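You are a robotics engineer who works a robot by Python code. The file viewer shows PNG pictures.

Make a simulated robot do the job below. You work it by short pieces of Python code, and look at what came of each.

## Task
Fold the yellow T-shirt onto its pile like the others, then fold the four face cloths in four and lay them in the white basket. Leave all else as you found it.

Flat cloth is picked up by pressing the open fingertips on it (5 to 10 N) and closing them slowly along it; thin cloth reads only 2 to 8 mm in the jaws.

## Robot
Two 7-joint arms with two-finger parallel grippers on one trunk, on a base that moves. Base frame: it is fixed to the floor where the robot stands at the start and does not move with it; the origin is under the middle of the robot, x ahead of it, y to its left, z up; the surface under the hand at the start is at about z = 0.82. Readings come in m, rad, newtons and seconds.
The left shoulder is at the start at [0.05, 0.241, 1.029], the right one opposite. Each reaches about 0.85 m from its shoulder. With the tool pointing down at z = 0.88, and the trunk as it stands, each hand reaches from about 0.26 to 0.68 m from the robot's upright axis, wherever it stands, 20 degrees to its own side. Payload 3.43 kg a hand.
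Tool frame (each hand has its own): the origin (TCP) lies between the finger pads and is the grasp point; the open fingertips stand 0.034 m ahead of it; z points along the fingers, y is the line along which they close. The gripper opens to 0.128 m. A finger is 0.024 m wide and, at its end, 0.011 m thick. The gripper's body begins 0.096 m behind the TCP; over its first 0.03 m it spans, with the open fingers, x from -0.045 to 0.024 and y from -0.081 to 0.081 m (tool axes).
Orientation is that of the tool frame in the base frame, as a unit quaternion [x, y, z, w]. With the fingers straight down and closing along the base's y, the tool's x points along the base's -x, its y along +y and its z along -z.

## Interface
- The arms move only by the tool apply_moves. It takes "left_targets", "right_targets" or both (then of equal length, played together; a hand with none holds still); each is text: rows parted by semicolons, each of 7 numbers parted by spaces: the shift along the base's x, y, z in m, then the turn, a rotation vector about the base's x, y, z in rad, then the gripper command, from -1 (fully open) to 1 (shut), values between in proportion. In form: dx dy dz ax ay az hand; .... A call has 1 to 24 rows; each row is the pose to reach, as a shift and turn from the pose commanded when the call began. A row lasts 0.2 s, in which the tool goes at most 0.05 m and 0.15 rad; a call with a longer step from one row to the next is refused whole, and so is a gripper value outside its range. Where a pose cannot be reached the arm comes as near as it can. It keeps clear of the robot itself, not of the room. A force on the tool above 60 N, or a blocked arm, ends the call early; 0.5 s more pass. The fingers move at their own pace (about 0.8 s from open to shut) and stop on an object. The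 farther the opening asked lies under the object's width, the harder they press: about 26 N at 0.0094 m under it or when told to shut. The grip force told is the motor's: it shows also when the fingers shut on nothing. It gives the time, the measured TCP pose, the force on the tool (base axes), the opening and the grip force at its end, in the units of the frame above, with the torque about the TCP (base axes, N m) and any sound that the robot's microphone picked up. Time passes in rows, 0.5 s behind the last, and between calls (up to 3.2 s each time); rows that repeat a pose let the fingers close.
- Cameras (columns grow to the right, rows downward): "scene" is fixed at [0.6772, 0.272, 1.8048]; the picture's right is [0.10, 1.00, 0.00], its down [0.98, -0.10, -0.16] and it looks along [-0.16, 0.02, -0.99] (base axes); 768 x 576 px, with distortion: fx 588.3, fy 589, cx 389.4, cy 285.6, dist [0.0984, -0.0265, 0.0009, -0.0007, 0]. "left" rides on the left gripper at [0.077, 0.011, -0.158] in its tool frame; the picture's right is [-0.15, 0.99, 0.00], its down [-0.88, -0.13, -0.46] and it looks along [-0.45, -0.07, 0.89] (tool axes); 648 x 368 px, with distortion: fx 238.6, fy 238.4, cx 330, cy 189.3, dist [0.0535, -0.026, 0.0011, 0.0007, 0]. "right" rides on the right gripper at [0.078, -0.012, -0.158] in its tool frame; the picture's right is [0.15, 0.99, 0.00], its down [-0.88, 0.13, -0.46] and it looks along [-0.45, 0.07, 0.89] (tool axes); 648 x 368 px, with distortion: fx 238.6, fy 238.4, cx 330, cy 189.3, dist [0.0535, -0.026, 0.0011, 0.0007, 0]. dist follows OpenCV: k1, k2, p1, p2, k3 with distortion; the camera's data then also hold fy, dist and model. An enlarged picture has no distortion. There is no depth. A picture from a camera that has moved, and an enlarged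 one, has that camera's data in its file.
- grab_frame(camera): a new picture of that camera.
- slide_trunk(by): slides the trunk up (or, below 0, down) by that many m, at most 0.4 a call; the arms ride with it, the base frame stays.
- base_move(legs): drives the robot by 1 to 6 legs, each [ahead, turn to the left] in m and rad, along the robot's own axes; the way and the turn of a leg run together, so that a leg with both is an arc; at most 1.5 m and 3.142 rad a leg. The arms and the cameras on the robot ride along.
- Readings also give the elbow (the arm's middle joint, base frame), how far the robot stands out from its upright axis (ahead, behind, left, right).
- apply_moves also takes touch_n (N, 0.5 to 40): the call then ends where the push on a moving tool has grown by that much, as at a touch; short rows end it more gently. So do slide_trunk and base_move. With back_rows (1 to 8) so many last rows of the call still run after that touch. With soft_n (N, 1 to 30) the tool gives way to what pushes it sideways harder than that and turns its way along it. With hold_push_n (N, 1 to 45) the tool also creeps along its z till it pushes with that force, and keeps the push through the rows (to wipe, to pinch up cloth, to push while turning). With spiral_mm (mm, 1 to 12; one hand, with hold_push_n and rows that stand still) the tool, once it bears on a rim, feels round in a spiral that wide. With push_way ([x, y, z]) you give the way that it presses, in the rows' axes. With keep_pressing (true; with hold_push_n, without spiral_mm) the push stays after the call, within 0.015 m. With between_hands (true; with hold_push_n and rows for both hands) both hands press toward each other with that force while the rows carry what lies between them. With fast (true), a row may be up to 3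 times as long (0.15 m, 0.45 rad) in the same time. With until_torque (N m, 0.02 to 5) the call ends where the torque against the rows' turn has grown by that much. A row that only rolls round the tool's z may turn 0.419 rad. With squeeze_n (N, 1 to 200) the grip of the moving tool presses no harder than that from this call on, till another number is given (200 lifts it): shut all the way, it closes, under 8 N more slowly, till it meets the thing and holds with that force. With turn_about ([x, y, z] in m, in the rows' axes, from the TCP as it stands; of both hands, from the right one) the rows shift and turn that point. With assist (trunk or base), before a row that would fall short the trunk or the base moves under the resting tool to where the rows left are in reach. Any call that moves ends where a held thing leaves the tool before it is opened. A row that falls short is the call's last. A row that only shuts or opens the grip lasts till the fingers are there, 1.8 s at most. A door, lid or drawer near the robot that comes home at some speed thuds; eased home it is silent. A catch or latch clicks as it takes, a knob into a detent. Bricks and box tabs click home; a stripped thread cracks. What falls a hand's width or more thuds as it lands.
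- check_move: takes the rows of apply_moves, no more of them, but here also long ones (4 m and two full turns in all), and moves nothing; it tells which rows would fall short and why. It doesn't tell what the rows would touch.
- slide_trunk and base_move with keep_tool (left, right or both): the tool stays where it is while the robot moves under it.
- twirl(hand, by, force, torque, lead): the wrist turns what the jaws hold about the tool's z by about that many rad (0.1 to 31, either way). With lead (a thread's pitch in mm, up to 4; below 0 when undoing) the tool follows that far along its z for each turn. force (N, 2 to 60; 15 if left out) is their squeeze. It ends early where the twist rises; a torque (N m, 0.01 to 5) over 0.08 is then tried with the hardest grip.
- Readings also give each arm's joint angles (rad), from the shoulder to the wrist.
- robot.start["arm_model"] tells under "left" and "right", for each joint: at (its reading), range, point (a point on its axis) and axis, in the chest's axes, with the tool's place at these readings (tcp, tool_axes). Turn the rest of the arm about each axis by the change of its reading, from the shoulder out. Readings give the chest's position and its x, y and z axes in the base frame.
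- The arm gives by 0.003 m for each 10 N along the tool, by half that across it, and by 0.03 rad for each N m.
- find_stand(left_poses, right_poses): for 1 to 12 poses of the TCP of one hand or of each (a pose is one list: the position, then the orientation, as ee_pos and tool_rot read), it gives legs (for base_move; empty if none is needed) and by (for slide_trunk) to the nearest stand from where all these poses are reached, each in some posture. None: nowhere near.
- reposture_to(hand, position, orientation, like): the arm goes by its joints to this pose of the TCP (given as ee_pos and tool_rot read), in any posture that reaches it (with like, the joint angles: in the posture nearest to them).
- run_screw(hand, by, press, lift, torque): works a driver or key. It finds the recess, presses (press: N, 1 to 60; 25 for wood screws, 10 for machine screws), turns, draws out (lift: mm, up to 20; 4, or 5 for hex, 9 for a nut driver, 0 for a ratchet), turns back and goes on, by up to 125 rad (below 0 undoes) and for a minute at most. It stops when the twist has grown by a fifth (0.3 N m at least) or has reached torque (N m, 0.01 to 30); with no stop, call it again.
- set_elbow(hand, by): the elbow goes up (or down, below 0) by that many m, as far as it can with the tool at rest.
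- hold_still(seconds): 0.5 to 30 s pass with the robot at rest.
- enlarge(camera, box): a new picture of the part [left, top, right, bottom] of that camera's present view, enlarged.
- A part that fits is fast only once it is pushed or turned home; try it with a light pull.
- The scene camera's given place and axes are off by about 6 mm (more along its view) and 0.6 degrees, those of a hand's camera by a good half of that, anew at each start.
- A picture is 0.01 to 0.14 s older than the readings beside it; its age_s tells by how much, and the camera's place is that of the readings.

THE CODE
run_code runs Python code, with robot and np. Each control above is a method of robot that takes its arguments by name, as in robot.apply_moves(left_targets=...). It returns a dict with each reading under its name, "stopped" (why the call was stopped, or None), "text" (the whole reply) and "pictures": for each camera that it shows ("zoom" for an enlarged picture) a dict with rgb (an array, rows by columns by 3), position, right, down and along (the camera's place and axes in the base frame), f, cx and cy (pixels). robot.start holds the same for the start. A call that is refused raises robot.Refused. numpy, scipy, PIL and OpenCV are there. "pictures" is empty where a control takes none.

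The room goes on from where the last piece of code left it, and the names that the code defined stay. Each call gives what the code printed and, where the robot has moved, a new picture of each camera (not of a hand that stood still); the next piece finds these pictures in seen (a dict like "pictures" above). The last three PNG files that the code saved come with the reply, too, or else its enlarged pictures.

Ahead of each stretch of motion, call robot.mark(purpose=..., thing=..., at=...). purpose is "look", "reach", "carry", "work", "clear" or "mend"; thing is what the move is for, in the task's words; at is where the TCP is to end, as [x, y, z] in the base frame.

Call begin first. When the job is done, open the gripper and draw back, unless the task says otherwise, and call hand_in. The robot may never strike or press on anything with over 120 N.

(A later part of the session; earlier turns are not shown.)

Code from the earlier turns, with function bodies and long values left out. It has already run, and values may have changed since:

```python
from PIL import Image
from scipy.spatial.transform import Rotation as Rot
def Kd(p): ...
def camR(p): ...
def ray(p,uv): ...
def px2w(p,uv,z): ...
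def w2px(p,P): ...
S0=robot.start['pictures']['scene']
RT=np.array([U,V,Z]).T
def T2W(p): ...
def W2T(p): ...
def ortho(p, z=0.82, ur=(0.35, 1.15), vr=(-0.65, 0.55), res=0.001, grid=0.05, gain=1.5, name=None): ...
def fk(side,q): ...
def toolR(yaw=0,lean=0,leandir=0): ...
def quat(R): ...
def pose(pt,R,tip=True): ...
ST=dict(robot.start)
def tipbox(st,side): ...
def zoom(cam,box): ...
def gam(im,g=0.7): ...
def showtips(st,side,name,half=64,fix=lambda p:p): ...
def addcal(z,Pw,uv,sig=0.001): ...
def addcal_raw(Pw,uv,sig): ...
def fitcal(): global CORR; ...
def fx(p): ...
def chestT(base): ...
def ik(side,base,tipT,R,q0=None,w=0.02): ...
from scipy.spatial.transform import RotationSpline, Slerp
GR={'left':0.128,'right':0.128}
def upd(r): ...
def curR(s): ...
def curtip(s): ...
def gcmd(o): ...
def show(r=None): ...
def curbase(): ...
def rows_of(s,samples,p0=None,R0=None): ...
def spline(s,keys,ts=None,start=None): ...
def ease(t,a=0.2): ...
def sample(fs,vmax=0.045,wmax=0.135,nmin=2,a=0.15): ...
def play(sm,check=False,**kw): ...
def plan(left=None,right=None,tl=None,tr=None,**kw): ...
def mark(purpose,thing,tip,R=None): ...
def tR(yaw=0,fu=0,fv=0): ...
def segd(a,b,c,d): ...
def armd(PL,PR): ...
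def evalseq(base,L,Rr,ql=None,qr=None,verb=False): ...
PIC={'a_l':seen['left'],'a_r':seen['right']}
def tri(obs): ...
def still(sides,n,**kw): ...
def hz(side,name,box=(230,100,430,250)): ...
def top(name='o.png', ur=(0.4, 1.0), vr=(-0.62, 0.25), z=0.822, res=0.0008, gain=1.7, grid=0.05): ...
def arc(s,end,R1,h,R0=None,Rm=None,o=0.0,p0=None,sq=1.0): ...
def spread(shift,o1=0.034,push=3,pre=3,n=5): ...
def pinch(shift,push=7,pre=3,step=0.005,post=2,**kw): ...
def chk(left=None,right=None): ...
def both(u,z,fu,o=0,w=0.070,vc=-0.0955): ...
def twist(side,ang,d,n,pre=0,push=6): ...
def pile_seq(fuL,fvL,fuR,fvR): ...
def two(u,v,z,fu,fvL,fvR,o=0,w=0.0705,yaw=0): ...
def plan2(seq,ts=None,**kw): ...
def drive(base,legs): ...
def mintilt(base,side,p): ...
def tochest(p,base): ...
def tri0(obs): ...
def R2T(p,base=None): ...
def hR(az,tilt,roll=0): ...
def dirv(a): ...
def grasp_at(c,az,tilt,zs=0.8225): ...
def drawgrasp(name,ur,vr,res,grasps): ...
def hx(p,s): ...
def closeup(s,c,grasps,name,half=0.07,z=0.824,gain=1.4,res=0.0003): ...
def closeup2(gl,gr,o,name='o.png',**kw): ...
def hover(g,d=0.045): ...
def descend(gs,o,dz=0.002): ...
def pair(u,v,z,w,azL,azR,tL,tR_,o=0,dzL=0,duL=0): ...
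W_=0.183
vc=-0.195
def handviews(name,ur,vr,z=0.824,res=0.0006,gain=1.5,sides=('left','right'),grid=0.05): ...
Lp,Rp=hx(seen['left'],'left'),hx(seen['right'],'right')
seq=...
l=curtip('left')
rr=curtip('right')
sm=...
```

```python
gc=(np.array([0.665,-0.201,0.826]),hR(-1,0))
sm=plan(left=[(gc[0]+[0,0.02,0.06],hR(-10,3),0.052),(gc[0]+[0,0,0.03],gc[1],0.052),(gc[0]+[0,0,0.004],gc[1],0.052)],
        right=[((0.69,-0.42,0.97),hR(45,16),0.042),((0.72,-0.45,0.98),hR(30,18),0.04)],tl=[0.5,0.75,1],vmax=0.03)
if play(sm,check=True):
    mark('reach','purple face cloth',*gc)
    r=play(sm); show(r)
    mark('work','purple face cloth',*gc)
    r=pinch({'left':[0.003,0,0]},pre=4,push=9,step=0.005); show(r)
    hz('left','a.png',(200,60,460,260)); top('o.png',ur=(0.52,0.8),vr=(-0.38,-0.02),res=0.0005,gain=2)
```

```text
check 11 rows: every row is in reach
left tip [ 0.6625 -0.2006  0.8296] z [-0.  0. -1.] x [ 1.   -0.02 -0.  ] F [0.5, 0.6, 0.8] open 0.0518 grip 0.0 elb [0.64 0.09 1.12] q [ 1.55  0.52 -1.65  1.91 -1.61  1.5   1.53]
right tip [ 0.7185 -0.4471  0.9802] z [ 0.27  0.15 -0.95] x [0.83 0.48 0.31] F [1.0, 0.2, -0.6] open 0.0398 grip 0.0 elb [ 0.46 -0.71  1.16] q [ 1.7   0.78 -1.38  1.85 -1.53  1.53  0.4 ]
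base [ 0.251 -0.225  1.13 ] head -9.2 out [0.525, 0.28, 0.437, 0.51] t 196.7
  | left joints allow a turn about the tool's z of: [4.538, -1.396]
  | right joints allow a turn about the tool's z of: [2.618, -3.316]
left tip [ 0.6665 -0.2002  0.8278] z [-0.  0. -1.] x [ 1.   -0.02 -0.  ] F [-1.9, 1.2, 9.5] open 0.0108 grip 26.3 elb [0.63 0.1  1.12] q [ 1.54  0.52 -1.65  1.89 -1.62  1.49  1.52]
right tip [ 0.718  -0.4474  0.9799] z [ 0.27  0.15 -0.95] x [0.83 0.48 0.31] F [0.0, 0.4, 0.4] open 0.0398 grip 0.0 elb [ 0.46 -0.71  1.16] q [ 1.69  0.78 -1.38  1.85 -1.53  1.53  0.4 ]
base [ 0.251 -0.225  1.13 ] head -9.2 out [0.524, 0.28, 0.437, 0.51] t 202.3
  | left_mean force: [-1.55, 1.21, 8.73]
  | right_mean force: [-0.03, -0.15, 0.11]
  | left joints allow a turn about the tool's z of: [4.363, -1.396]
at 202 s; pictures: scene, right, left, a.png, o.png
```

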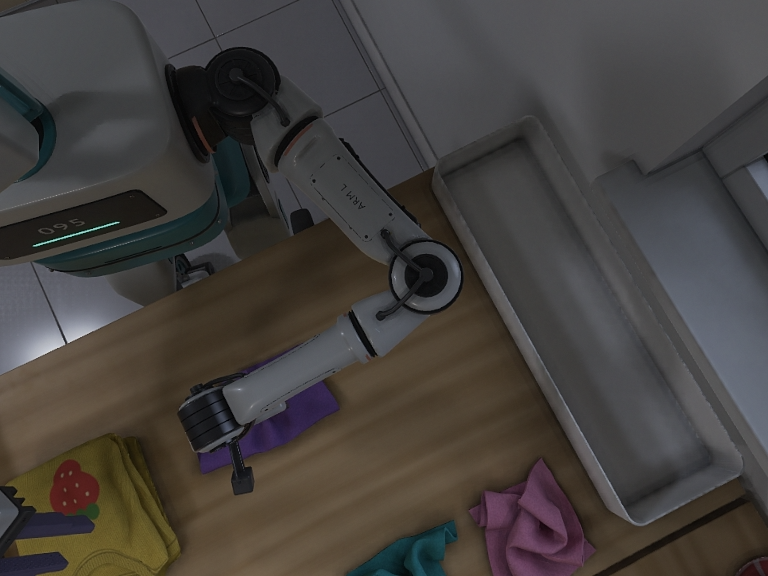

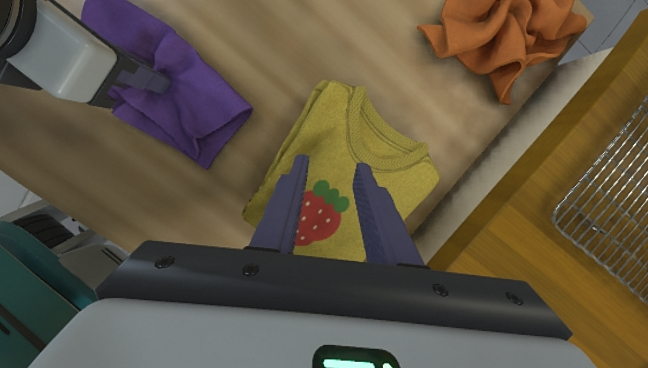

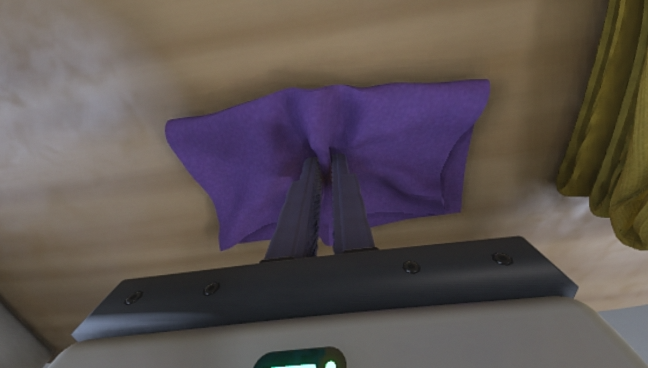

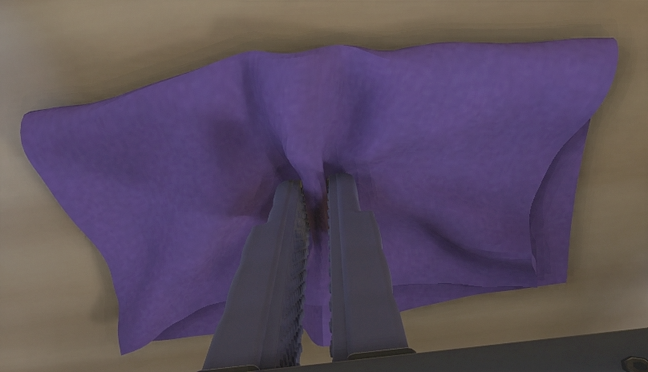

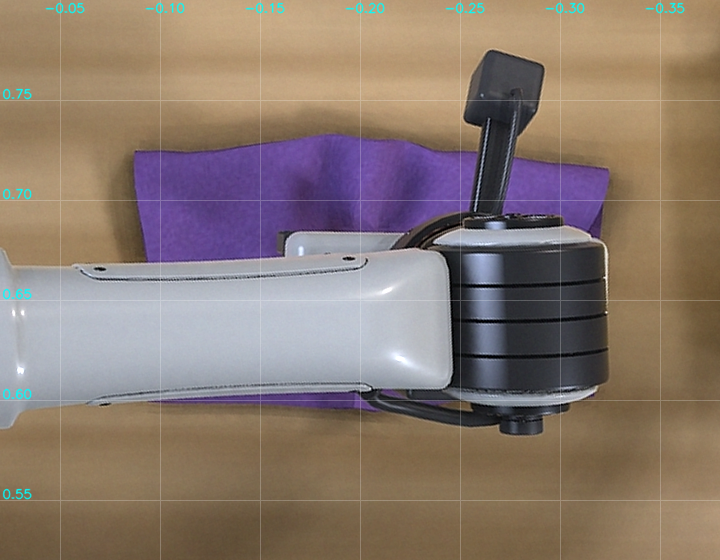

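```python
sm=plan(left=[((0.667,-0.2,0.90),hR(-1,0),0),((0.675,-0.195,0.98),hR(-8,0),0)],vmax=0.022)
if play(sm,check=True):
    mark('work','purple face cloth',(0.675,-0.195,0.98))
    r=play(sm); show(r)
    Image.fromarray(gam(zoom('right',(0,0,260,200))['rgb'],0.6)).save('b.png')
    Image.fromarray(gam(zoom('left',(200,60,460,260))['rgb'],0.6)).save('a.png')
```

```text
check 9 rows: every row is in reach
left tip [ 0.6765 -0.196   0.9754] z [ 0. -0. -1.] x [ 0.99 -0.14  0.  ] F [-0.5, -0.4, -1.0] open 0.0096 grip 25.2 elb [0.63 0.09 1.19] q [ 1.78  0.52 -1.44  1.82 -1.34  1.74  1.35]
right tip [ 0.7185 -0.4471  0.9799] z [ 0.27  0.15 -0.95] x [0.83 0.48 0.31] F [0.3, -0.1, 0.2] open 0.0398 grip 0.0 elb [ 0.46 -0.71  1.16] q [ 1.7   0.78 -1.38  1.85 -1.53  1.53  0.4 ]
base [ 0.251 -0.225  1.13 ] head -9.2 out [0.525, 0.28, 0.437, 0.51] t 204.5
  | left joints allow a turn about the tool's z of: [4.363, -1.745]
at 205 s; pictures: scene, left, b.png, a.png
```

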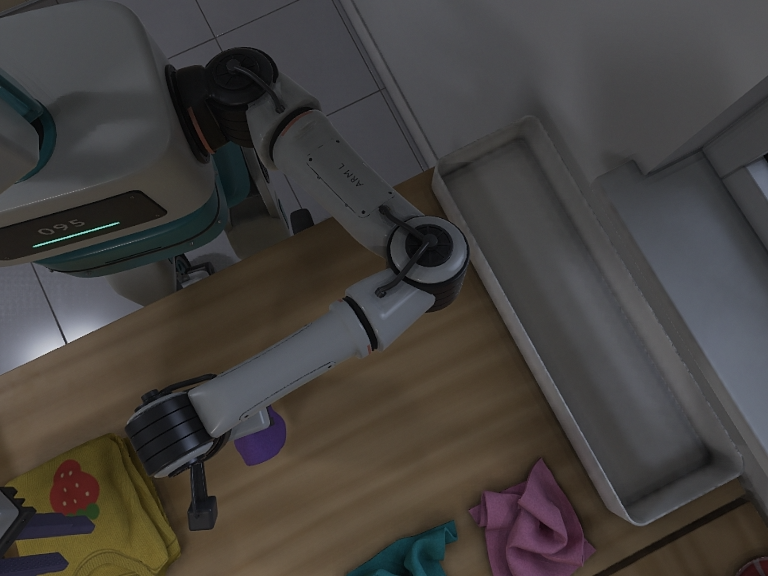

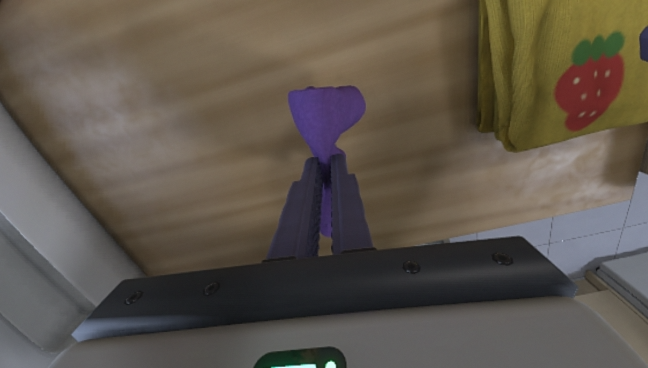

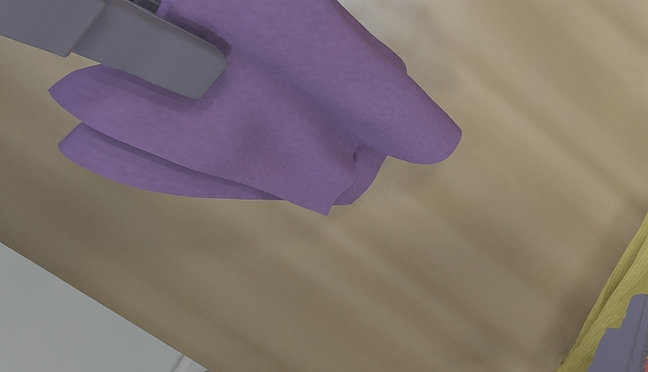

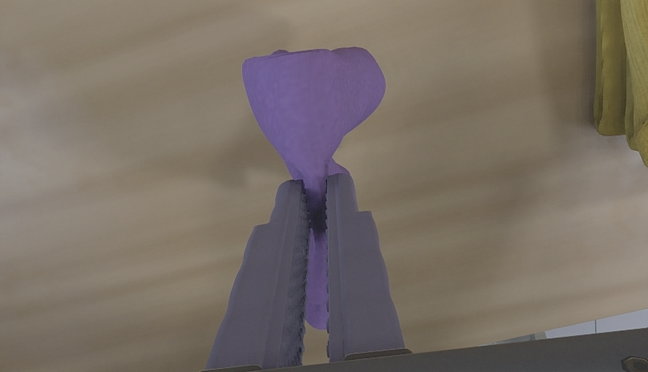

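```python
Sx=fx(S0)
print('rim far-right corner',tri([(Sx,(633,524)),(hx(PIC['j_l'],'left'),(45,168))]))
for z in (0.915,0.925,0.935): print(z,W2T(px2w(Sx,[(530,345),(640,285),(690,497),(485,138)],z)).round(3).tolist())
print('floor',W2T(px2w(Sx,[(622,310),(670,484),(485,158),(515,350)],0.825)).round(3).tolist())
vb=0.309
def bR(fu,fv=0): return tR(90,fu,fv)
seq=[((0.72,-0.12,1.05),hR(-35,8),0),((0.86,0.13,1.075),tR(105,28,3),0),((0.985,vb,1.06),bR(44,4),0),((0.995,vb,0.96),bR(44,4),0)]
sm=plan(left=seq,vmax=0.04)
n=len(sm['left']); ii=np.round(np.linspace(1,n-1,10)).astype(int)
lay=[((0.99,vb,0.925),bR(44,4),0),((0.965,vb,0.902),bR(44,3),0),((0.93,vb,0.868),bR(45,2),0),((0.908,vb,0.848),bR(45,0),0)]
print(evalseq(curbase(),seq+lay,None,ST['left_joint angles'],None,True))
if chk([sm['left'][i] for i in ii]+lay):
    mark('carry','purple face cloth',*lay[-1][:2])
    r=play(sm); show(r)
    Image.fromarray(gam(zoom('scene',(520,380,760,560))['rgb'],0.6)).save('b.png')
    Image.fromarray(gam(zoom('left',(160,20,460,260))['rgb'],0.6)).save('a.png')
```

```text
rim far-right corner [1.076987   0.25488979 0.7988768 ]
0.915 [[0.769, 0.219, 0.915], [0.763, 0.41, 0.915], [1.052, 0.313, 0.915], [0.448, 0.314, 0.915]]
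0.925 [[0.768, 0.217, 0.925], [0.762, 0.406, 0.925], [1.049, 0.31, 0.925], [0.451, 0.311, 0.925]]
0.935 [[0.768, 0.214, 0.935], [0.762, 0.401, 0.935], [1.045, 0.307, 0.935], [0.454, 0.308, 0.935]]
floor [[0.789, 0.404, 0.825], [1.056, 0.327, 0.825], [0.452, 0.328, 0.825], [0.769, 0.214, 0.825]]
[0.    0.    0.    0.163 1.803 0.   ] [ 1.85  0.75 -1.31  1.8  -1.34  1.84  0.66] 
[0.    0.    0.    0.262 1.626 0.   ] [ 1.89  1.19 -1.39  1.63 -1.74  1.66 -0.75] 
[0.    0.    0.    0.26  0.987 0.   ] [ 1.75  1.19 -1.38  0.99 -1.73  1.14 -1.62] 
[0.    0.    0.    0.265 1.025 0.   ] [ 1.54  1.22 -1.43  1.02 -1.67  0.89 -1.59] 
[0.    0.    0.    0.269 1.06  0.   ] [ 1.47  1.24 -1.46  1.06 -1.66  0.8  -1.57] 
[0.    0.    0.    0.283 1.185 0.   ] [ 1.41  1.33 -1.48  1.19 -1.65  0.73 -1.52] 
[0.    0.    0.    0.297 1.34  0.   ] [ 1.33  1.45 -1.53  1.34 -1.66  0.59 -1.45] 
[0.    0.    0.    0.303 1.396 0.   ] [ 1.29  1.51 -1.57  1.4  -1.61  0.51 -1.48] 
errL 0.000 errR 0.000 dist 0.000 elbV 0.30 q4L 0.99 q4R 0.00
every row is in reach
left tip [0.9945 0.3091 0.9614] z [ 0.69  0.05 -0.72] x [ 0.02 -1.   -0.05] F [-0.2, 0.1, -1.1] open 0.0078 grip 20.9 elb [0.51 0.27 1.13] q [ 1.59  1.23 -1.5   1.04 -1.65  0.88 -1.59]
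right tip [ 0.7185 -0.4472  0.9798] z [ 0.27  0.15 -0.95] x [0.83 0.48 0.31] F [0.2, -0.2, -0.5] open 0.0398 grip 0.0 elb [ 0.46 -0.71  1.16] q [ 1.7   0.78 -1.38  1.84 -1.53  1.53  0.4 ]
base [ 0.253 -0.224  1.129] head -9.2 out [0.659, 0.28, 0.67, 0.51] t 213.3
  | left joints allow a turn about the tool's z of: [1.396, -4.538]
at 214 s; pictures: scene, left, b.png, a.png
```

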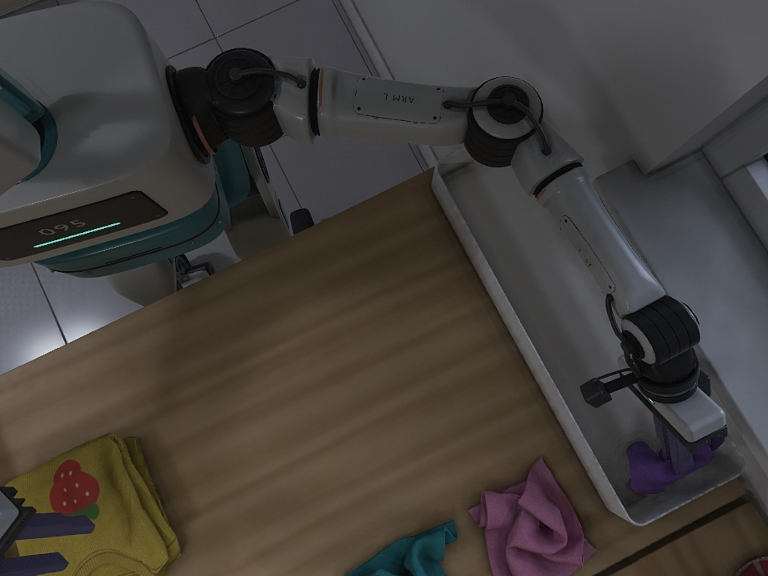

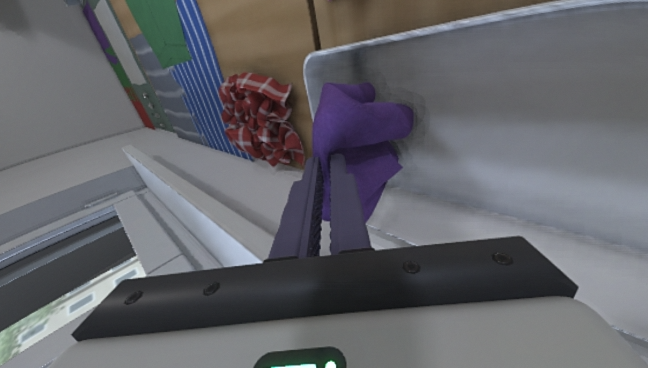

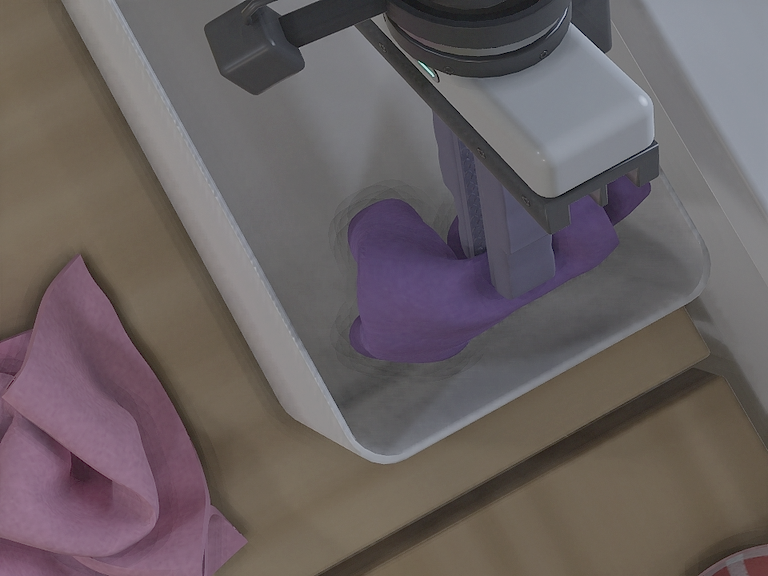

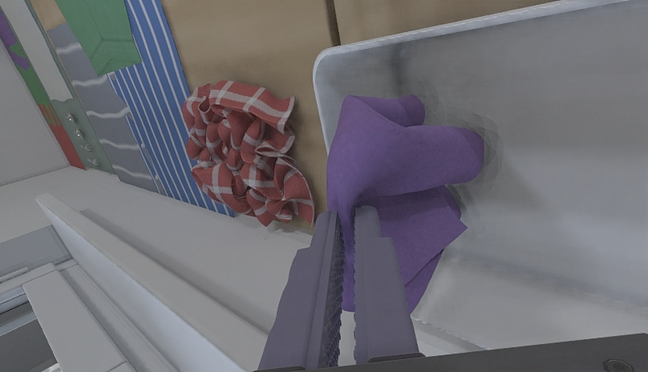

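```python
zs=fx(zoom('scene',(520,380,760,560))); zl=hx(zoom('left',(160,20,460,260)),'left')
print('near fold corner',tri([(zs,(385,200)),(zl,(485,152))]))
print('far fold corner',tri([(zs,(351,335)),(zl,(422,105))]))
print('ridge end',tri([(zs,(365,350)),(zl,(346,97))]))
print('near open corner',tri([(zs,(450,235)),(zl,(467,227))]))
Image.fromarray(gam(zoom('scene',(600,410,740,515))['rgb'],0.5)).save('b.png')
Image.fromarray(gam(zoom('left',(290,70,430,230))['rgb'],0.5)).save('a.png')
```

```text
near fold corner [0.97609584 0.3064373  0.84246197]
far fold corner [1.02441236 0.26692405 0.84151435]
ridge end [1.00248456 0.242735   0.93975452]
near open corner [0.98823942 0.33674251 0.86420548]
at 214 s; pictures: b.png, a.png
```

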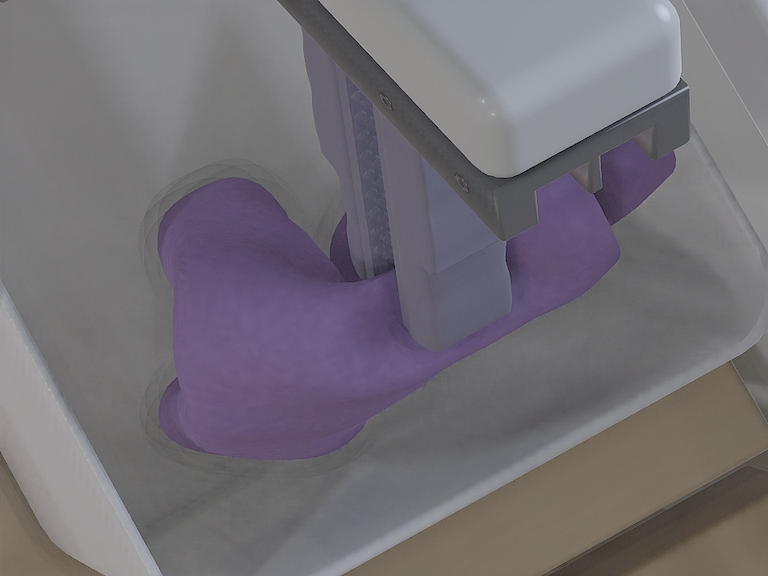

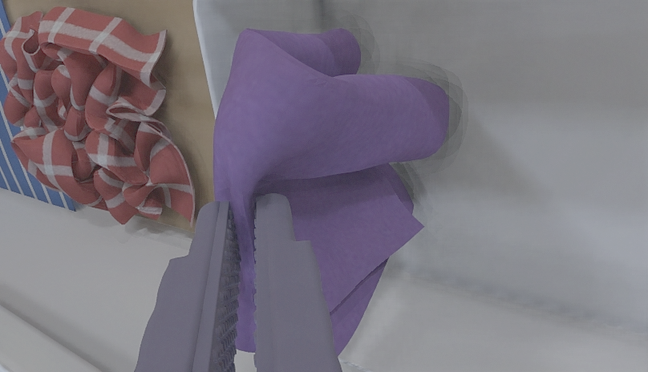

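```python
vt=-0.19
seq=[((0.985,vb,1.06),bR(44,4),0),((0.86,0.12,1.075),bR(24,0),0),((0.66,vt+0.04,1.0),bR(0,-3),0),((0.615,vt,0.955),bR(-6,-4),0)]
lay=[((0.635,vt,0.93),bR(-10,-4),0),((0.68,vt,0.91),bR(-18,-4),0),((0.715,vt,0.878),bR(-28,-4),0),((0.738,vt,0.85),bR(-36,-5),0)]
sm=plan(left=seq,vmax=0.04)
n=len(sm['left']); ii=np.round(np.linspace(1,n-1,10)).astype(int)
if chk([sm['left'][i] for i in ii]+lay):
    mark('mend','purple face cloth',*lay[-1][:2])
    r=play(sm); show(r)
    if not r['stopped']:
        r=play(plan(left=lay,vmax=0.018)); show(r)
        top('o.png',ur=(0.55,0.82),vr=(-0.32,-0.06),res=0.0004,gain=2)
        Image.fromarray(gam(zoom('right',(0,0,260,200))['rgb'],0.6)).save('b.png')
        Image.fromarray(gam(zoom('left',(260,60,520,260))['rgb'],0.6)).save('a.png')
```

```text
every row is in reach
left tip [ 0.6157 -0.1893  0.9553] z [-0.11 -0.08 -0.99] x [ 0.01 -1.    0.08] F [0.5, 0.2, -0.1] open 0.0076 grip 19.5 elb [0.62 0.13 1.19] q [ 1.81  0.63 -1.53  1.99 -1.21  1.58 -0.02]
right tip [ 0.7186 -0.4473  0.9799] z [ 0.27  0.15 -0.95] x [0.83 0.48 0.31] F [-0.8, 0.1, 0.3] open 0.0398 grip 0.0 elb [ 0.46 -0.71  1.16] q [ 1.7   0.78 -1.38  1.84 -1.53  1.53  0.4 ]
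base [ 0.252 -0.225  1.129] head -9.2 out [0.525, 0.28, 0.465, 0.51] t 220.6
  | left joints allow a turn about the tool's z of: [2.967, -3.665]
left tip [ 0.7379 -0.1903  0.8491] z [-0.58 -0.07 -0.81] x [ 0.02 -1.    0.08] F [0.8, -0.1, -0.3] open 0.0069 grip 18.4 elb [0.65 0.   1.1 ] q [ 1.48  0.2  -1.62  0.71 -1.12  1.9  -0.85]
right tip [ 0.7186 -0.4469  0.9799] z [ 0.27  0.15 -0.95] x [0.82 0.48 0.31] F [-0.3, 0.2, 0.2] open 0.0398 grip 0.1 elb [ 0.46 -0.71  1.16] q [ 1.7   0.78 -1.38  1.84 -1.53  1.53  0.4 ]
base [ 0.252 -0.225  1.129] head -9.2 out [0.684, 0.28, 0.346, 0.51] t 223.7
  | left joints allow a turn about the tool's z of: [2.094, -4.014]
at 224 s; pictures: scene, left, o.png, b.png, a.png
```

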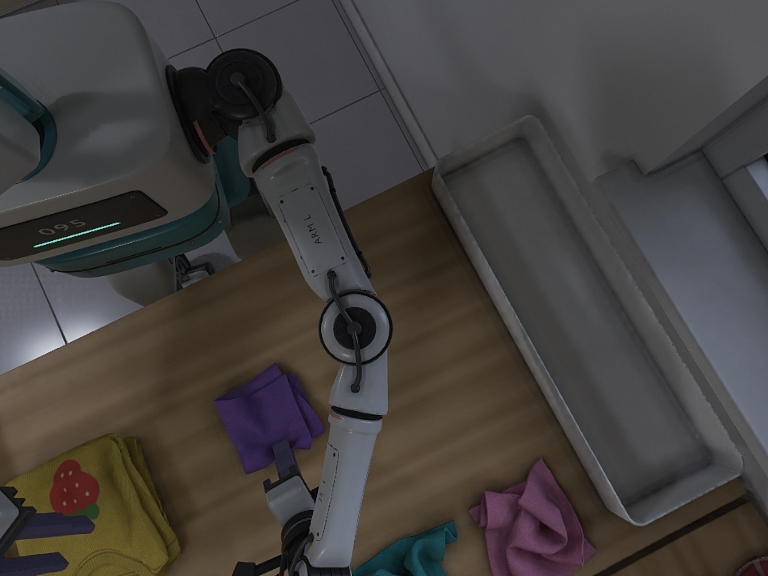

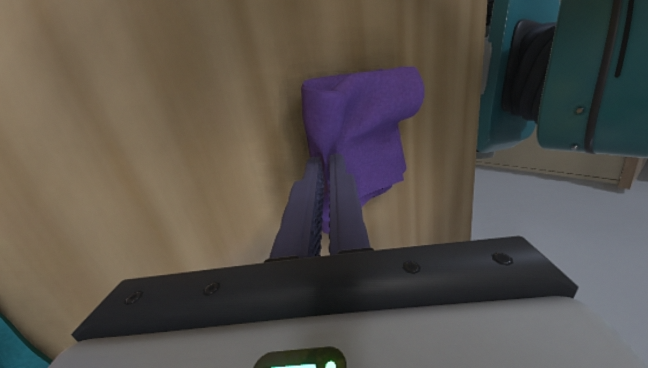

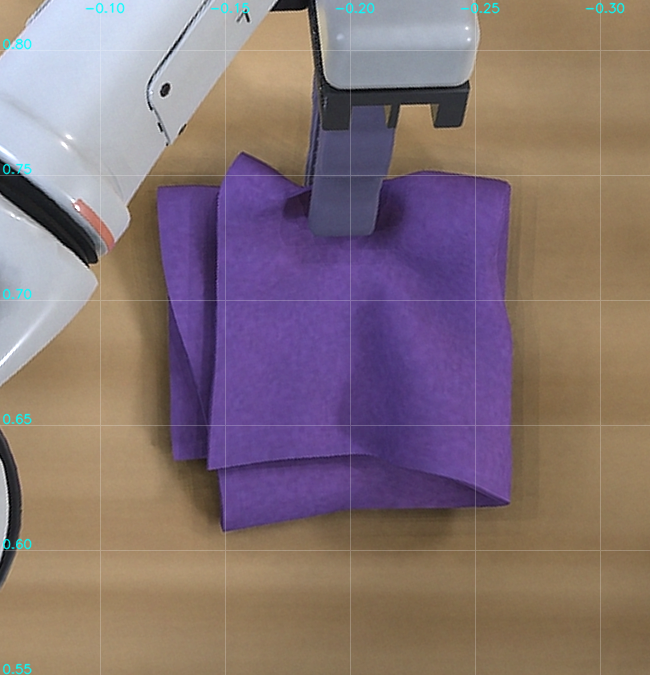

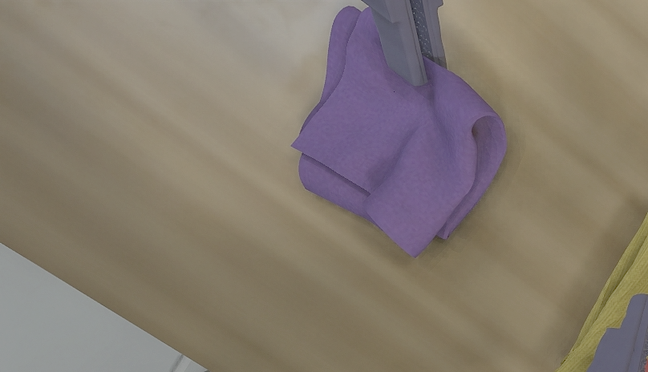

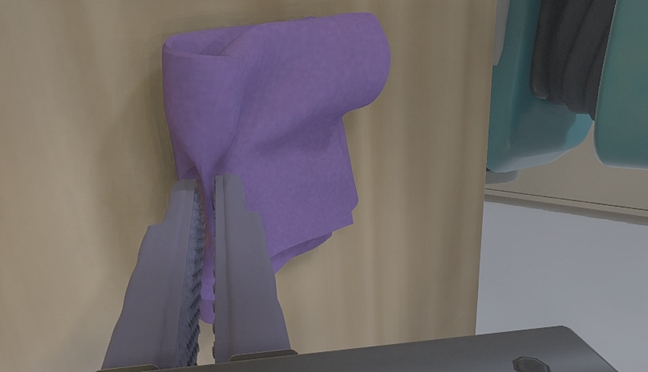

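```python
p=curtip('left')
sm=plan(left=[(p+[0,0,0.002],bR(-36,-5),0.032),(p+[0.002,0,0.003],bR(-36,-5),0.032),(p+[0.028,0,0.016],bR(-28,-5),0.032),(p+[0.02,0.01,0.06],bR(-10,-5),0.04)],tl=[0.2,0.4,0.7,1],nmin=10,a=0.05)
if play(sm,check=True):
    mark('clear','purple face cloth',p+[0.02,0.01,0.06])
    r=play(sm); show(r)
    top('o.png',ur=(0.55,0.82),vr=(-0.32,-0.06),res=0.0004,gain=2)
    Image.fromarray(gam(zoom('right',(60,0,260,150))['rgb'],0.6)).save('b.png')
    Image.fromarray(gam(zoom('left',(260,60,520,260))['rgb'],0.6)).save('a.png')
```

```text
check 10 rows: every row is in reach
left tip [ 0.757  -0.1825  0.9105] z [-0.17 -0.08 -0.98] x [ 0.01 -1.    0.08] F [0.3, -0.1, -0.9] open 0.0401 grip 0.0 elb [0.64 0.09 1.16] q [ 1.7   0.5  -1.62  1.39 -1.27  1.61 -0.52]
right tip [ 0.7187 -0.4473  0.9797] z [ 0.27  0.15 -0.95] x [0.83 0.47 0.31] F [0.0, -0.1, 0.0] open 0.0398 grip 0.1 elb [ 0.46 -0.71  1.16] q [ 1.7   0.78 -1.38  1.84 -1.53  1.53  0.4 ]
base [ 0.252 -0.225  1.129] head -9.2 out [0.588, 0.28, 0.435, 0.51] t 226.2
  | left joints allow a turn about the tool's z of: [2.443, -3.84]
at 226 s; pictures: scene, left, o.png, b.png, a.png
```

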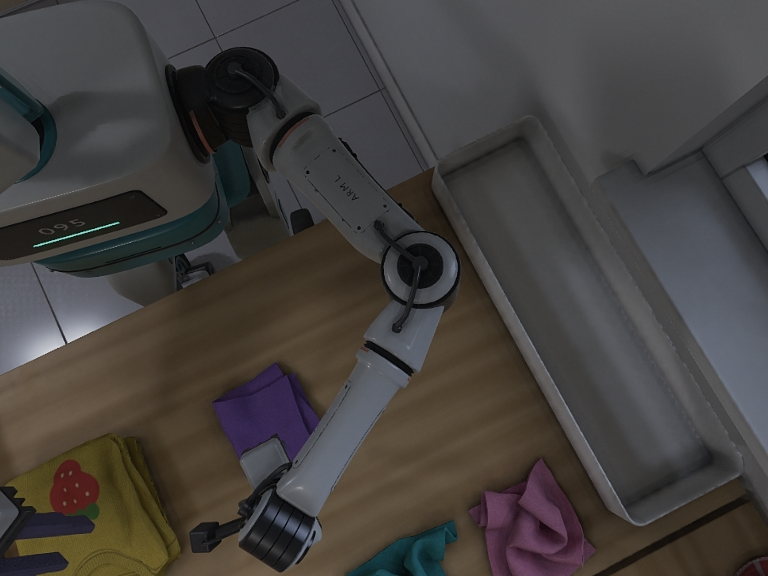

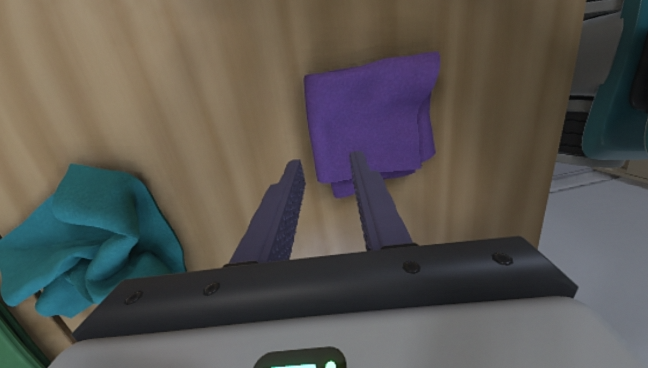

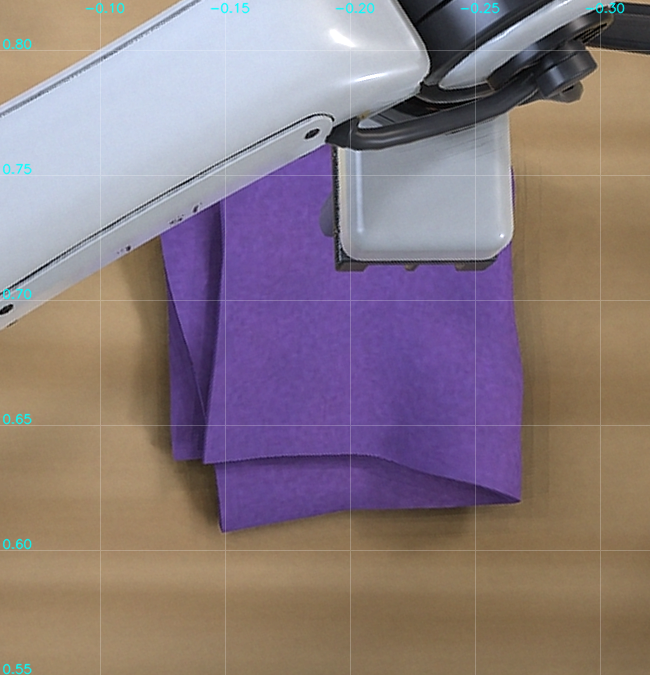

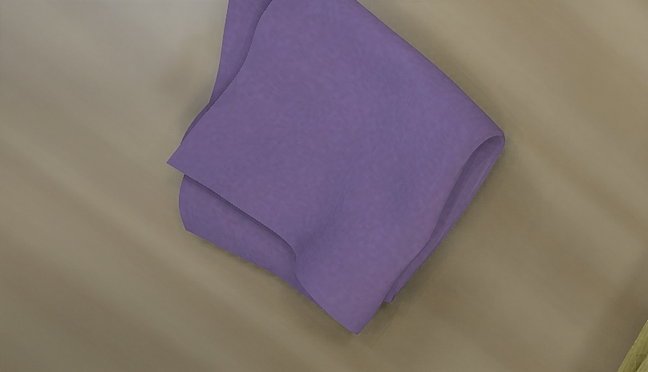

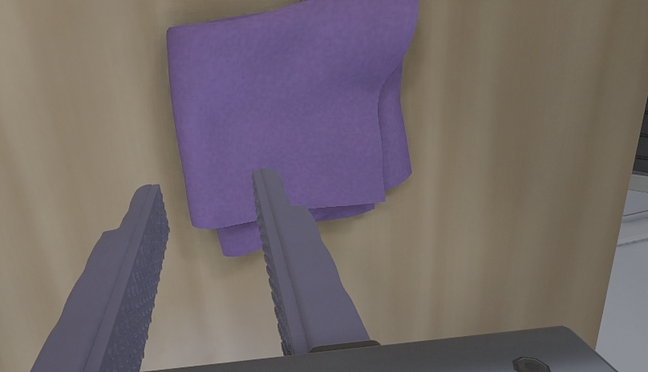

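```python
def pinch_edge(s,inner,R1,o1=0.012,push=8,pre=4,step=0.005,post=2,keep=1.0,**kw):
    """inner: table direction from the TCP to the finger that stays; the tool turns to R1 while the other finger sweeps in"""
    R0=curR(s); p0=curtip(s); o0=GR[s]; y=(RT.T@R0)[:,1]; sg=np.sign(y@np.array(inner,float))
    anchor=p0+sg*y*(o0/2+0.003); fr=Slerp([0,1],Rot.from_matrix(np.array([R0,R1])))
    n=int(np.ceil((o0-o1)/step-1e-6)); sm=[(p0,R0,o0)]*pre
    for i in range(1,n+1):
        o=o0+(o1-o0)*i/n; R=fr(i/n).as_matrix(); p=anchor-sg*(RT.T@R)[:,1]*(o/2+0.003)
        p[:2]=p0[:2]+keep*(p[:2]-p0[:2]); sm.append((p,R,o))
    sm+=[(sm[-1][0],R1,0)]*(1+post)
    r=upd(robot.apply_moves(**{s+'_targets':rows_of(s,sm)},hold_push_n=push,push_way=[0,0,-1],**kw)); GR[s]=0; return r
handviews('o2.png',(0.58,0.8),(-0.3,-0.1),z=0.832,res=0.0004,sides=('left','right'),grid=0.02)
```

```text
at 226 s; pictures: o2.png
```

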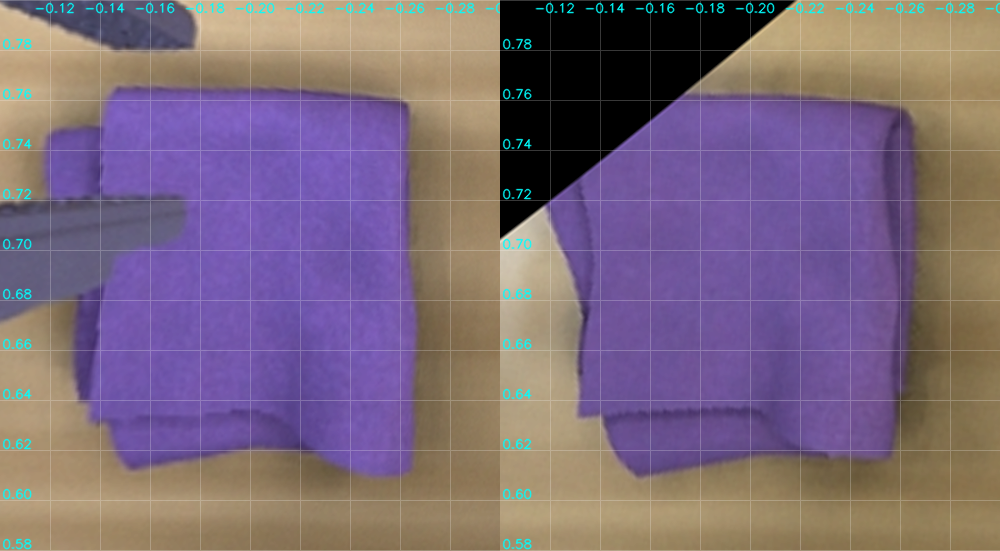

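```python
g=(np.array([0.745,-0.207,0.828]),bR(-10,0))
sm=plan(left=[(g[0]+[0,0,0.035],g[1],0.05),(g[0]+[0,0,0.003],g[1],0.05)],vmax=0.018)
mark('reach','purple face cloth',*g)
r=play(sm); show(r)
r=pinch_edge('left',[-1,0,0],bR(-20,0),o1=0.016,push=8); show(r)
Image.fromarray(gam(zoom('left',(260,60,520,260))['rgb'],0.6)).save('a.png')
Image.fromarray(gam(zoom('right',(60,0,260,150))['rgb'],0.6)).save('b.png')
```

```text
left tip [ 0.7467 -0.2061  0.8302] z [-0.17 -0.   -0.98] x [ 0. -1.  0.] F [0.4, 0.8, 0.8] open 0.0503 grip 0.1 elb [0.64 0.05 1.13] q [ 1.59  0.39 -1.7   1.35 -1.37  1.53 -0.46]
right tip [ 0.7185 -0.4472  0.9799] z [ 0.27  0.15 -0.95] x [0.83 0.48 0.31] F [-0.4, 0.1, 0.1] open 0.0398 grip 0.1 elb [ 0.46 -0.71  1.16] q [ 1.7   0.78 -1.38  1.84 -1.53  1.53  0.4 ]
base [ 0.252 -0.225  1.13 ] head -9.2 out [0.585, 0.28, 0.405, 0.51] t 227.8
  | left joints allow a turn about the tool's z of: [2.443, -3.491]
left tip [ 0.7314 -0.2046  0.8293] z [-0.34  0.   -0.94] x [-0. -1. -0.] F [0.8, 1.8, 10.1] open 0.0103 grip 24.4 elb [0.65 0.03 1.12] q [ 1.54  0.32 -1.68  1.18 -1.26  1.64 -0.56]
right tip [ 0.7181 -0.4471  0.98  ] z [ 0.27  0.15 -0.95] x [0.83 0.48 0.31] F [0.5, -0.4, -0.1] open 0.0398 grip 0.1 elb [ 0.46 -0.71  1.16] q [ 1.7   0.78 -1.38  1.84 -1.53  1.53  0.4 ]
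base [ 0.252 -0.225  1.13 ] head -9.2 out [0.617, 0.28, 0.387, 0.51] t 231.0
  | left_mean force: [1.47, 1.22, 9.27]
  | right_mean force: [-0.08, 0.15, 0.24]
  | left joints allow a turn about the tool's z of: [2.443, -3.665]
at 231 s; pictures: scene, left, a.png, b.png
```

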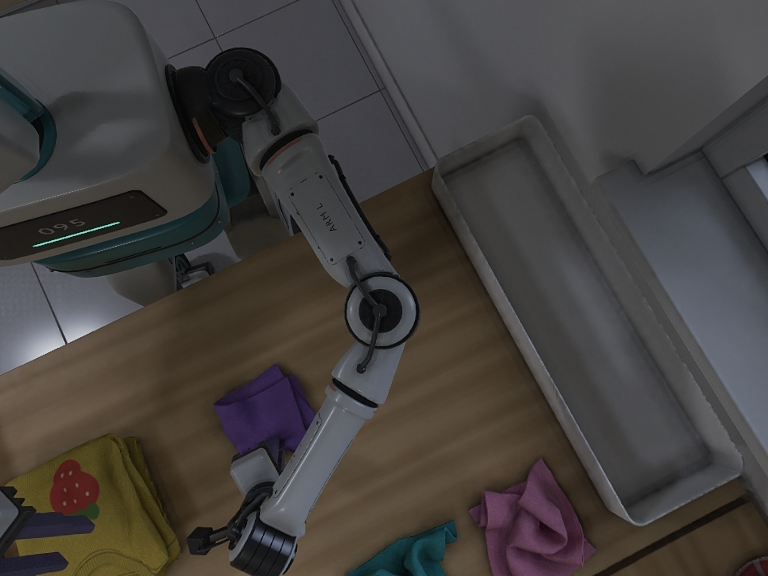

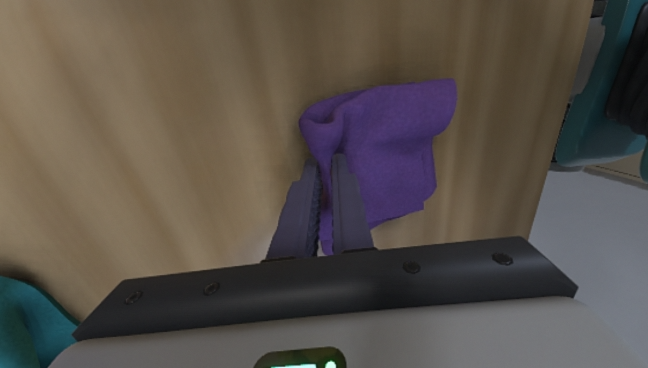

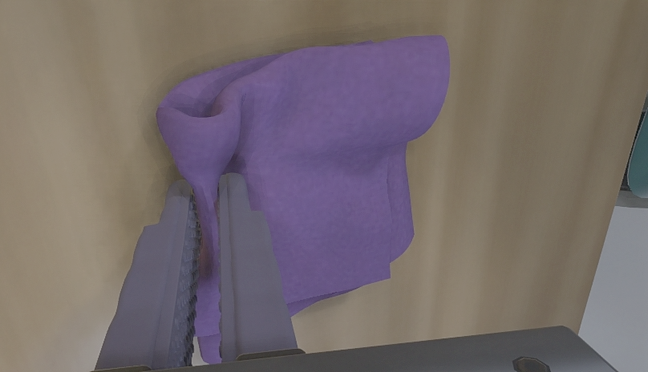

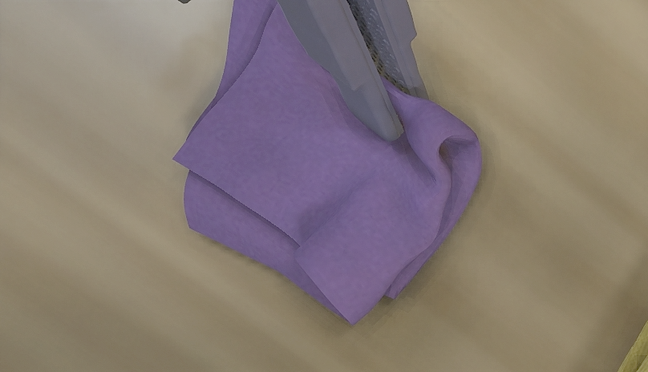

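```python
vb=0.301
seq=[((0.715,-0.203,0.88),bR(-14,0),0),((0.68,-0.19,0.96),bR(-6,0),0),((0.66,-0.03,1.04),bR(-4,0),0),((0.58,0.21,1.06),bR(-4,2),0),((0.505,vb,1.03),bR(-5,3),0),((0.497,vb,0.955),bR(-6,3),0)]
lay=[((0.503,vb,0.928),bR(-10,3),0),((0.535,vb,0.905),bR(-18,3),0),((0.565,vb,0.876),bR(-27,2),0),((0.585,vb,0.852),bR(-34,1),0)]
sm=plan(left=seq,vmax=0.035)
n=len(sm['left']); ii=np.round(np.linspace(1,n-1,12)).astype(int)
print(evalseq(curbase(),seq+lay,None,ST['left_joint angles'],None))
if chk([sm['left'][i] for i in ii]+lay):
    mark('carry','purple face cloth',*lay[-1][:2])
    r=play(sm); show(r)
    Image.fromarray(gam(zoom('scene',(420,100,620,250))['rgb'],0.6)).save('b.png')
    Image.fromarray(gam(zoom('left',(200,40,460,260))['rgb'],0.6)).save('a.png')
```

```text
errL 0.000 errR 0.000 dist 0.000 elbV 0.31 q4L 1.39 q4R 0.00
left hand would fall short: row 8, 9, 10, 11, 12, 13, 14, 15, 16 (row 8: joint 1, 6 at its end (1 is at the shoulder); short by 0.052 m and 0.0 rad; another posture of the arm reaches the last pose; with assist the robot looks for a place from which the rows are in reach)
at 231 s; pictures: scene
```

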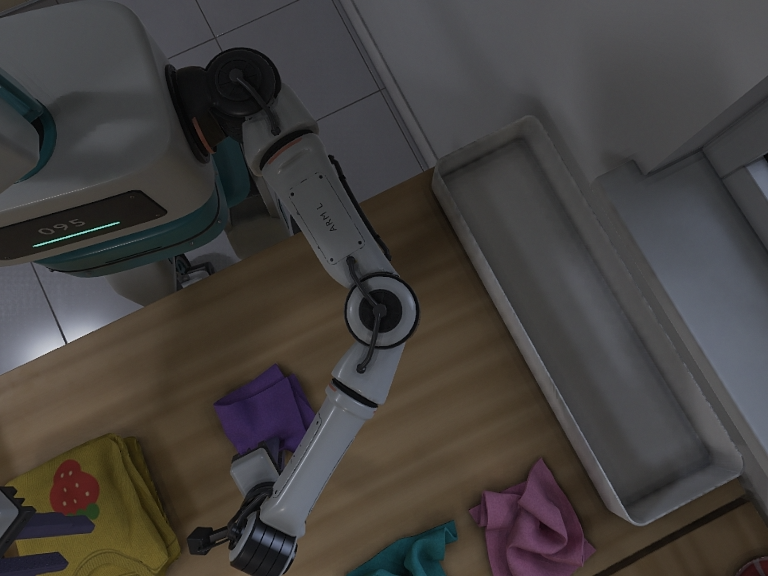

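```python
sm=plan(left=[((0.715,-0.203,0.88),bR(-14,0),0),((0.69,-0.19,0.96),bR(-8,0),0),((0.70,-0.14,1.04),tR(78,-8,0),0)],vmax=0.028)
if play(sm,check=True):
    mark('carry','purple face cloth',*lay[-1][:2])
    r=play(sm); show(r)
    Image.fromarray(gam(zoom('right',(0,0,260,200))['rgb'],0.6)).save('b.png')
    Image.fromarray(gam(zoom('left',(200,40,460,260))['rgb'],0.6)).save('a.png')
    if not r['stopped']:
        r=upd(robot.base_move(legs=[[0,0.40]])); show(r)
```

```text
check 11 rows: every row is in reach
left tip [ 0.6969 -0.1423  1.0376] z [-0.14 -0.   -0.99] x [-0.2  -0.98  0.03] F [0.1, 1.4, -0.2] open 0.0094 grip 22.8 elb [0.61 0.12 1.24] q [ 1.99  0.6  -1.59  1.58 -1.08  1.83 -0.56]
right tip [ 0.7186 -0.4472  0.9802] z [ 0.27  0.15 -0.95] x [0.83 0.48 0.31] F [0.5, 0.7, 0.0] open 0.0398 grip 0.1 elb [ 0.46 -0.71  1.16] q [ 1.7   0.78 -1.38  1.84 -1.53  1.53  0.4 ]
base [ 0.252 -0.225  1.129] head -9.2 out [0.525, 0.28, 0.461, 0.51] t 233.7
  | left joints allow a turn about the tool's z of: [2.443, -4.014]
left tip [0.6274 0.0272 1.0363] z [-0.13 -0.06 -0.99] x [ 0.2  -0.98  0.03] F [0.6, -0.5, -1.0] open 0.0093 grip 23.2 elb [0.44 0.24 1.24] q [ 1.98  0.6  -1.59  1.59 -1.08  1.83 -0.56]
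right tip [ 0.7699 -0.2456  0.9803] z [ 0.19  0.24 -0.95] x [0.57 0.76 0.31] F [-0.2, 0.3, 0.2] open 0.0398 grip 0.0 elb [ 0.63 -0.59  1.16] q [ 1.7   0.78 -1.38  1.84 -1.53  1.53  0.4 ]
base [ 0.252 -0.225  1.129] head 14.2 out [0.525, 0.28, 0.462, 0.51] t 235.9
at 236 s; pictures: scene, right, left, b.png, a.png
```

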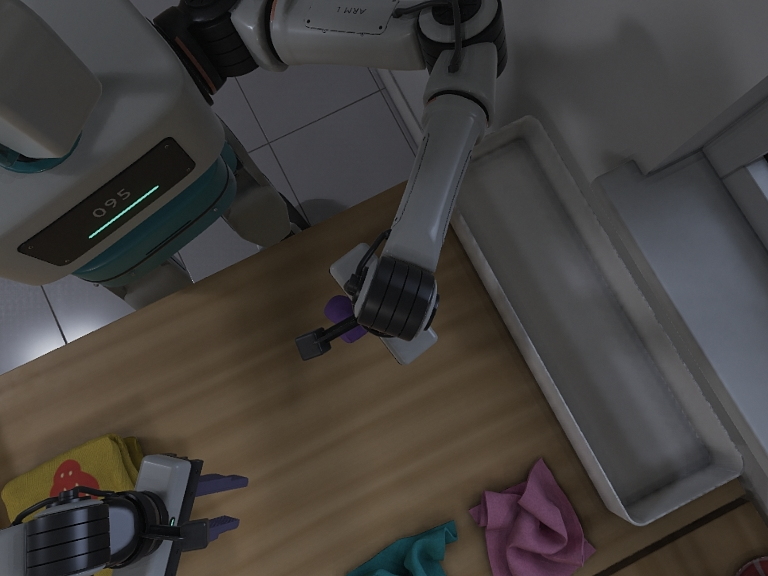

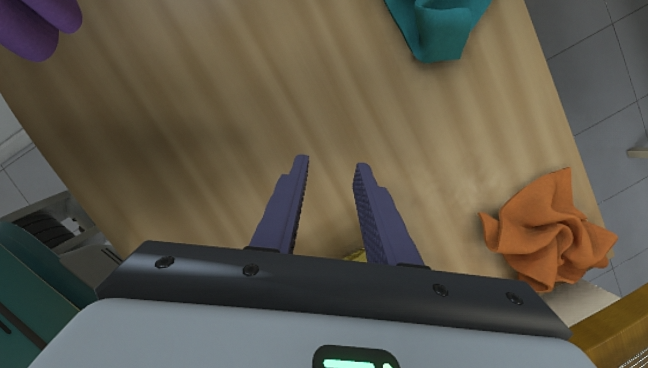

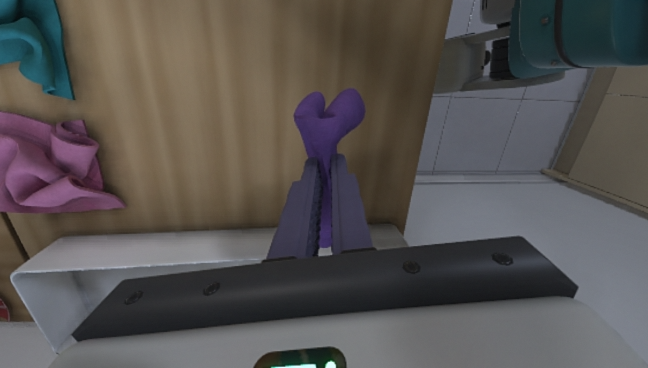

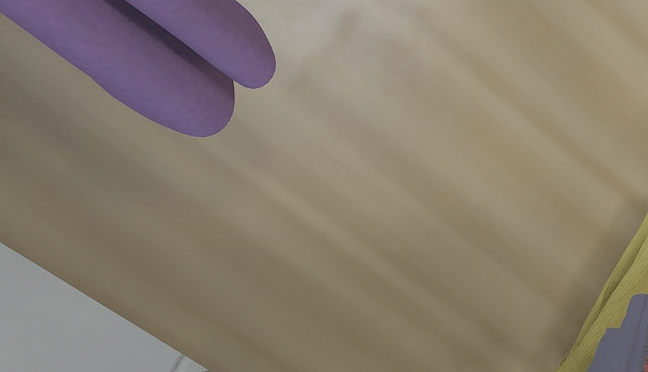

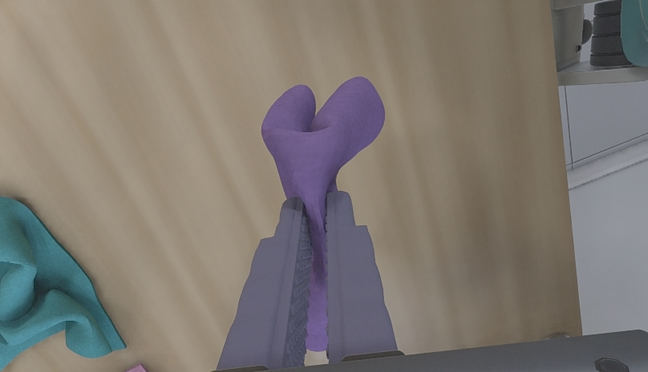

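```python
seq=[((0.57,0.19,1.06),bR(-12,2),0),((0.52,vb,1.04),bR(-16,3),0),((0.512,vb,0.955),bR(-17,3),0)]
lay=[((0.515,vb,0.922),bR(-19,3),0),((0.54,vb,0.899),bR(-23,3),0),((0.565,vb,0.874),bR(-28,2),0),((0.583,vb,0.852),bR(-32,1),0)]
sm=plan(left=seq,vmax=0.035)
n=len(sm['left']); ii=np.round(np.linspace(1,n-1,10)).astype(int)
print(evalseq(curbase(),seq+lay,None,ST['left_joint angles'],None))
if chk([sm['left'][i] for i in ii]+lay):
    r=play(sm); show(r)
    Image.fromarray(gam(zoom('scene',(420,100,620,250))['rgb'],0.6)).save('b.png')
    Image.fromarray(gam(zoom('left',(200,40,460,260))['rgb'],0.6)).save('a.png')
```

```text
errL 0.000 errR 0.000 dist 0.000 elbV 0.31 q4L 0.97 q4R 0.00
every row is in reach
left tip [0.5112 0.302  0.9558] z [-0.29  0.05 -0.96] x [-0.01 -1.   -0.05] F [-0.8, 0.0, -0.6] open 0.0093 grip 22.3 elb [0.29 0.32 1.21] q [ 2.26  1.14 -2.21  1.64 -1.31  1.86 -1.41]
right tip [ 0.77   -0.2454  0.9803] z [ 0.19  0.24 -0.95] x [0.57 0.76 0.31] F [-0.1, 0.0, -0.2] open 0.0398 grip 0.1 elb [ 0.63 -0.59  1.16] q [ 1.7   0.78 -1.38  1.84 -1.53  1.53  0.4 ]
base [ 0.252 -0.225  1.129] head 14.2 out [0.525, 0.28, 0.583, 0.51] t 240.8
  | left joints allow a turn about the tool's z of: [1.571, -4.363]
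at 241 s; pictures: scene, left, b.png, a.png
```

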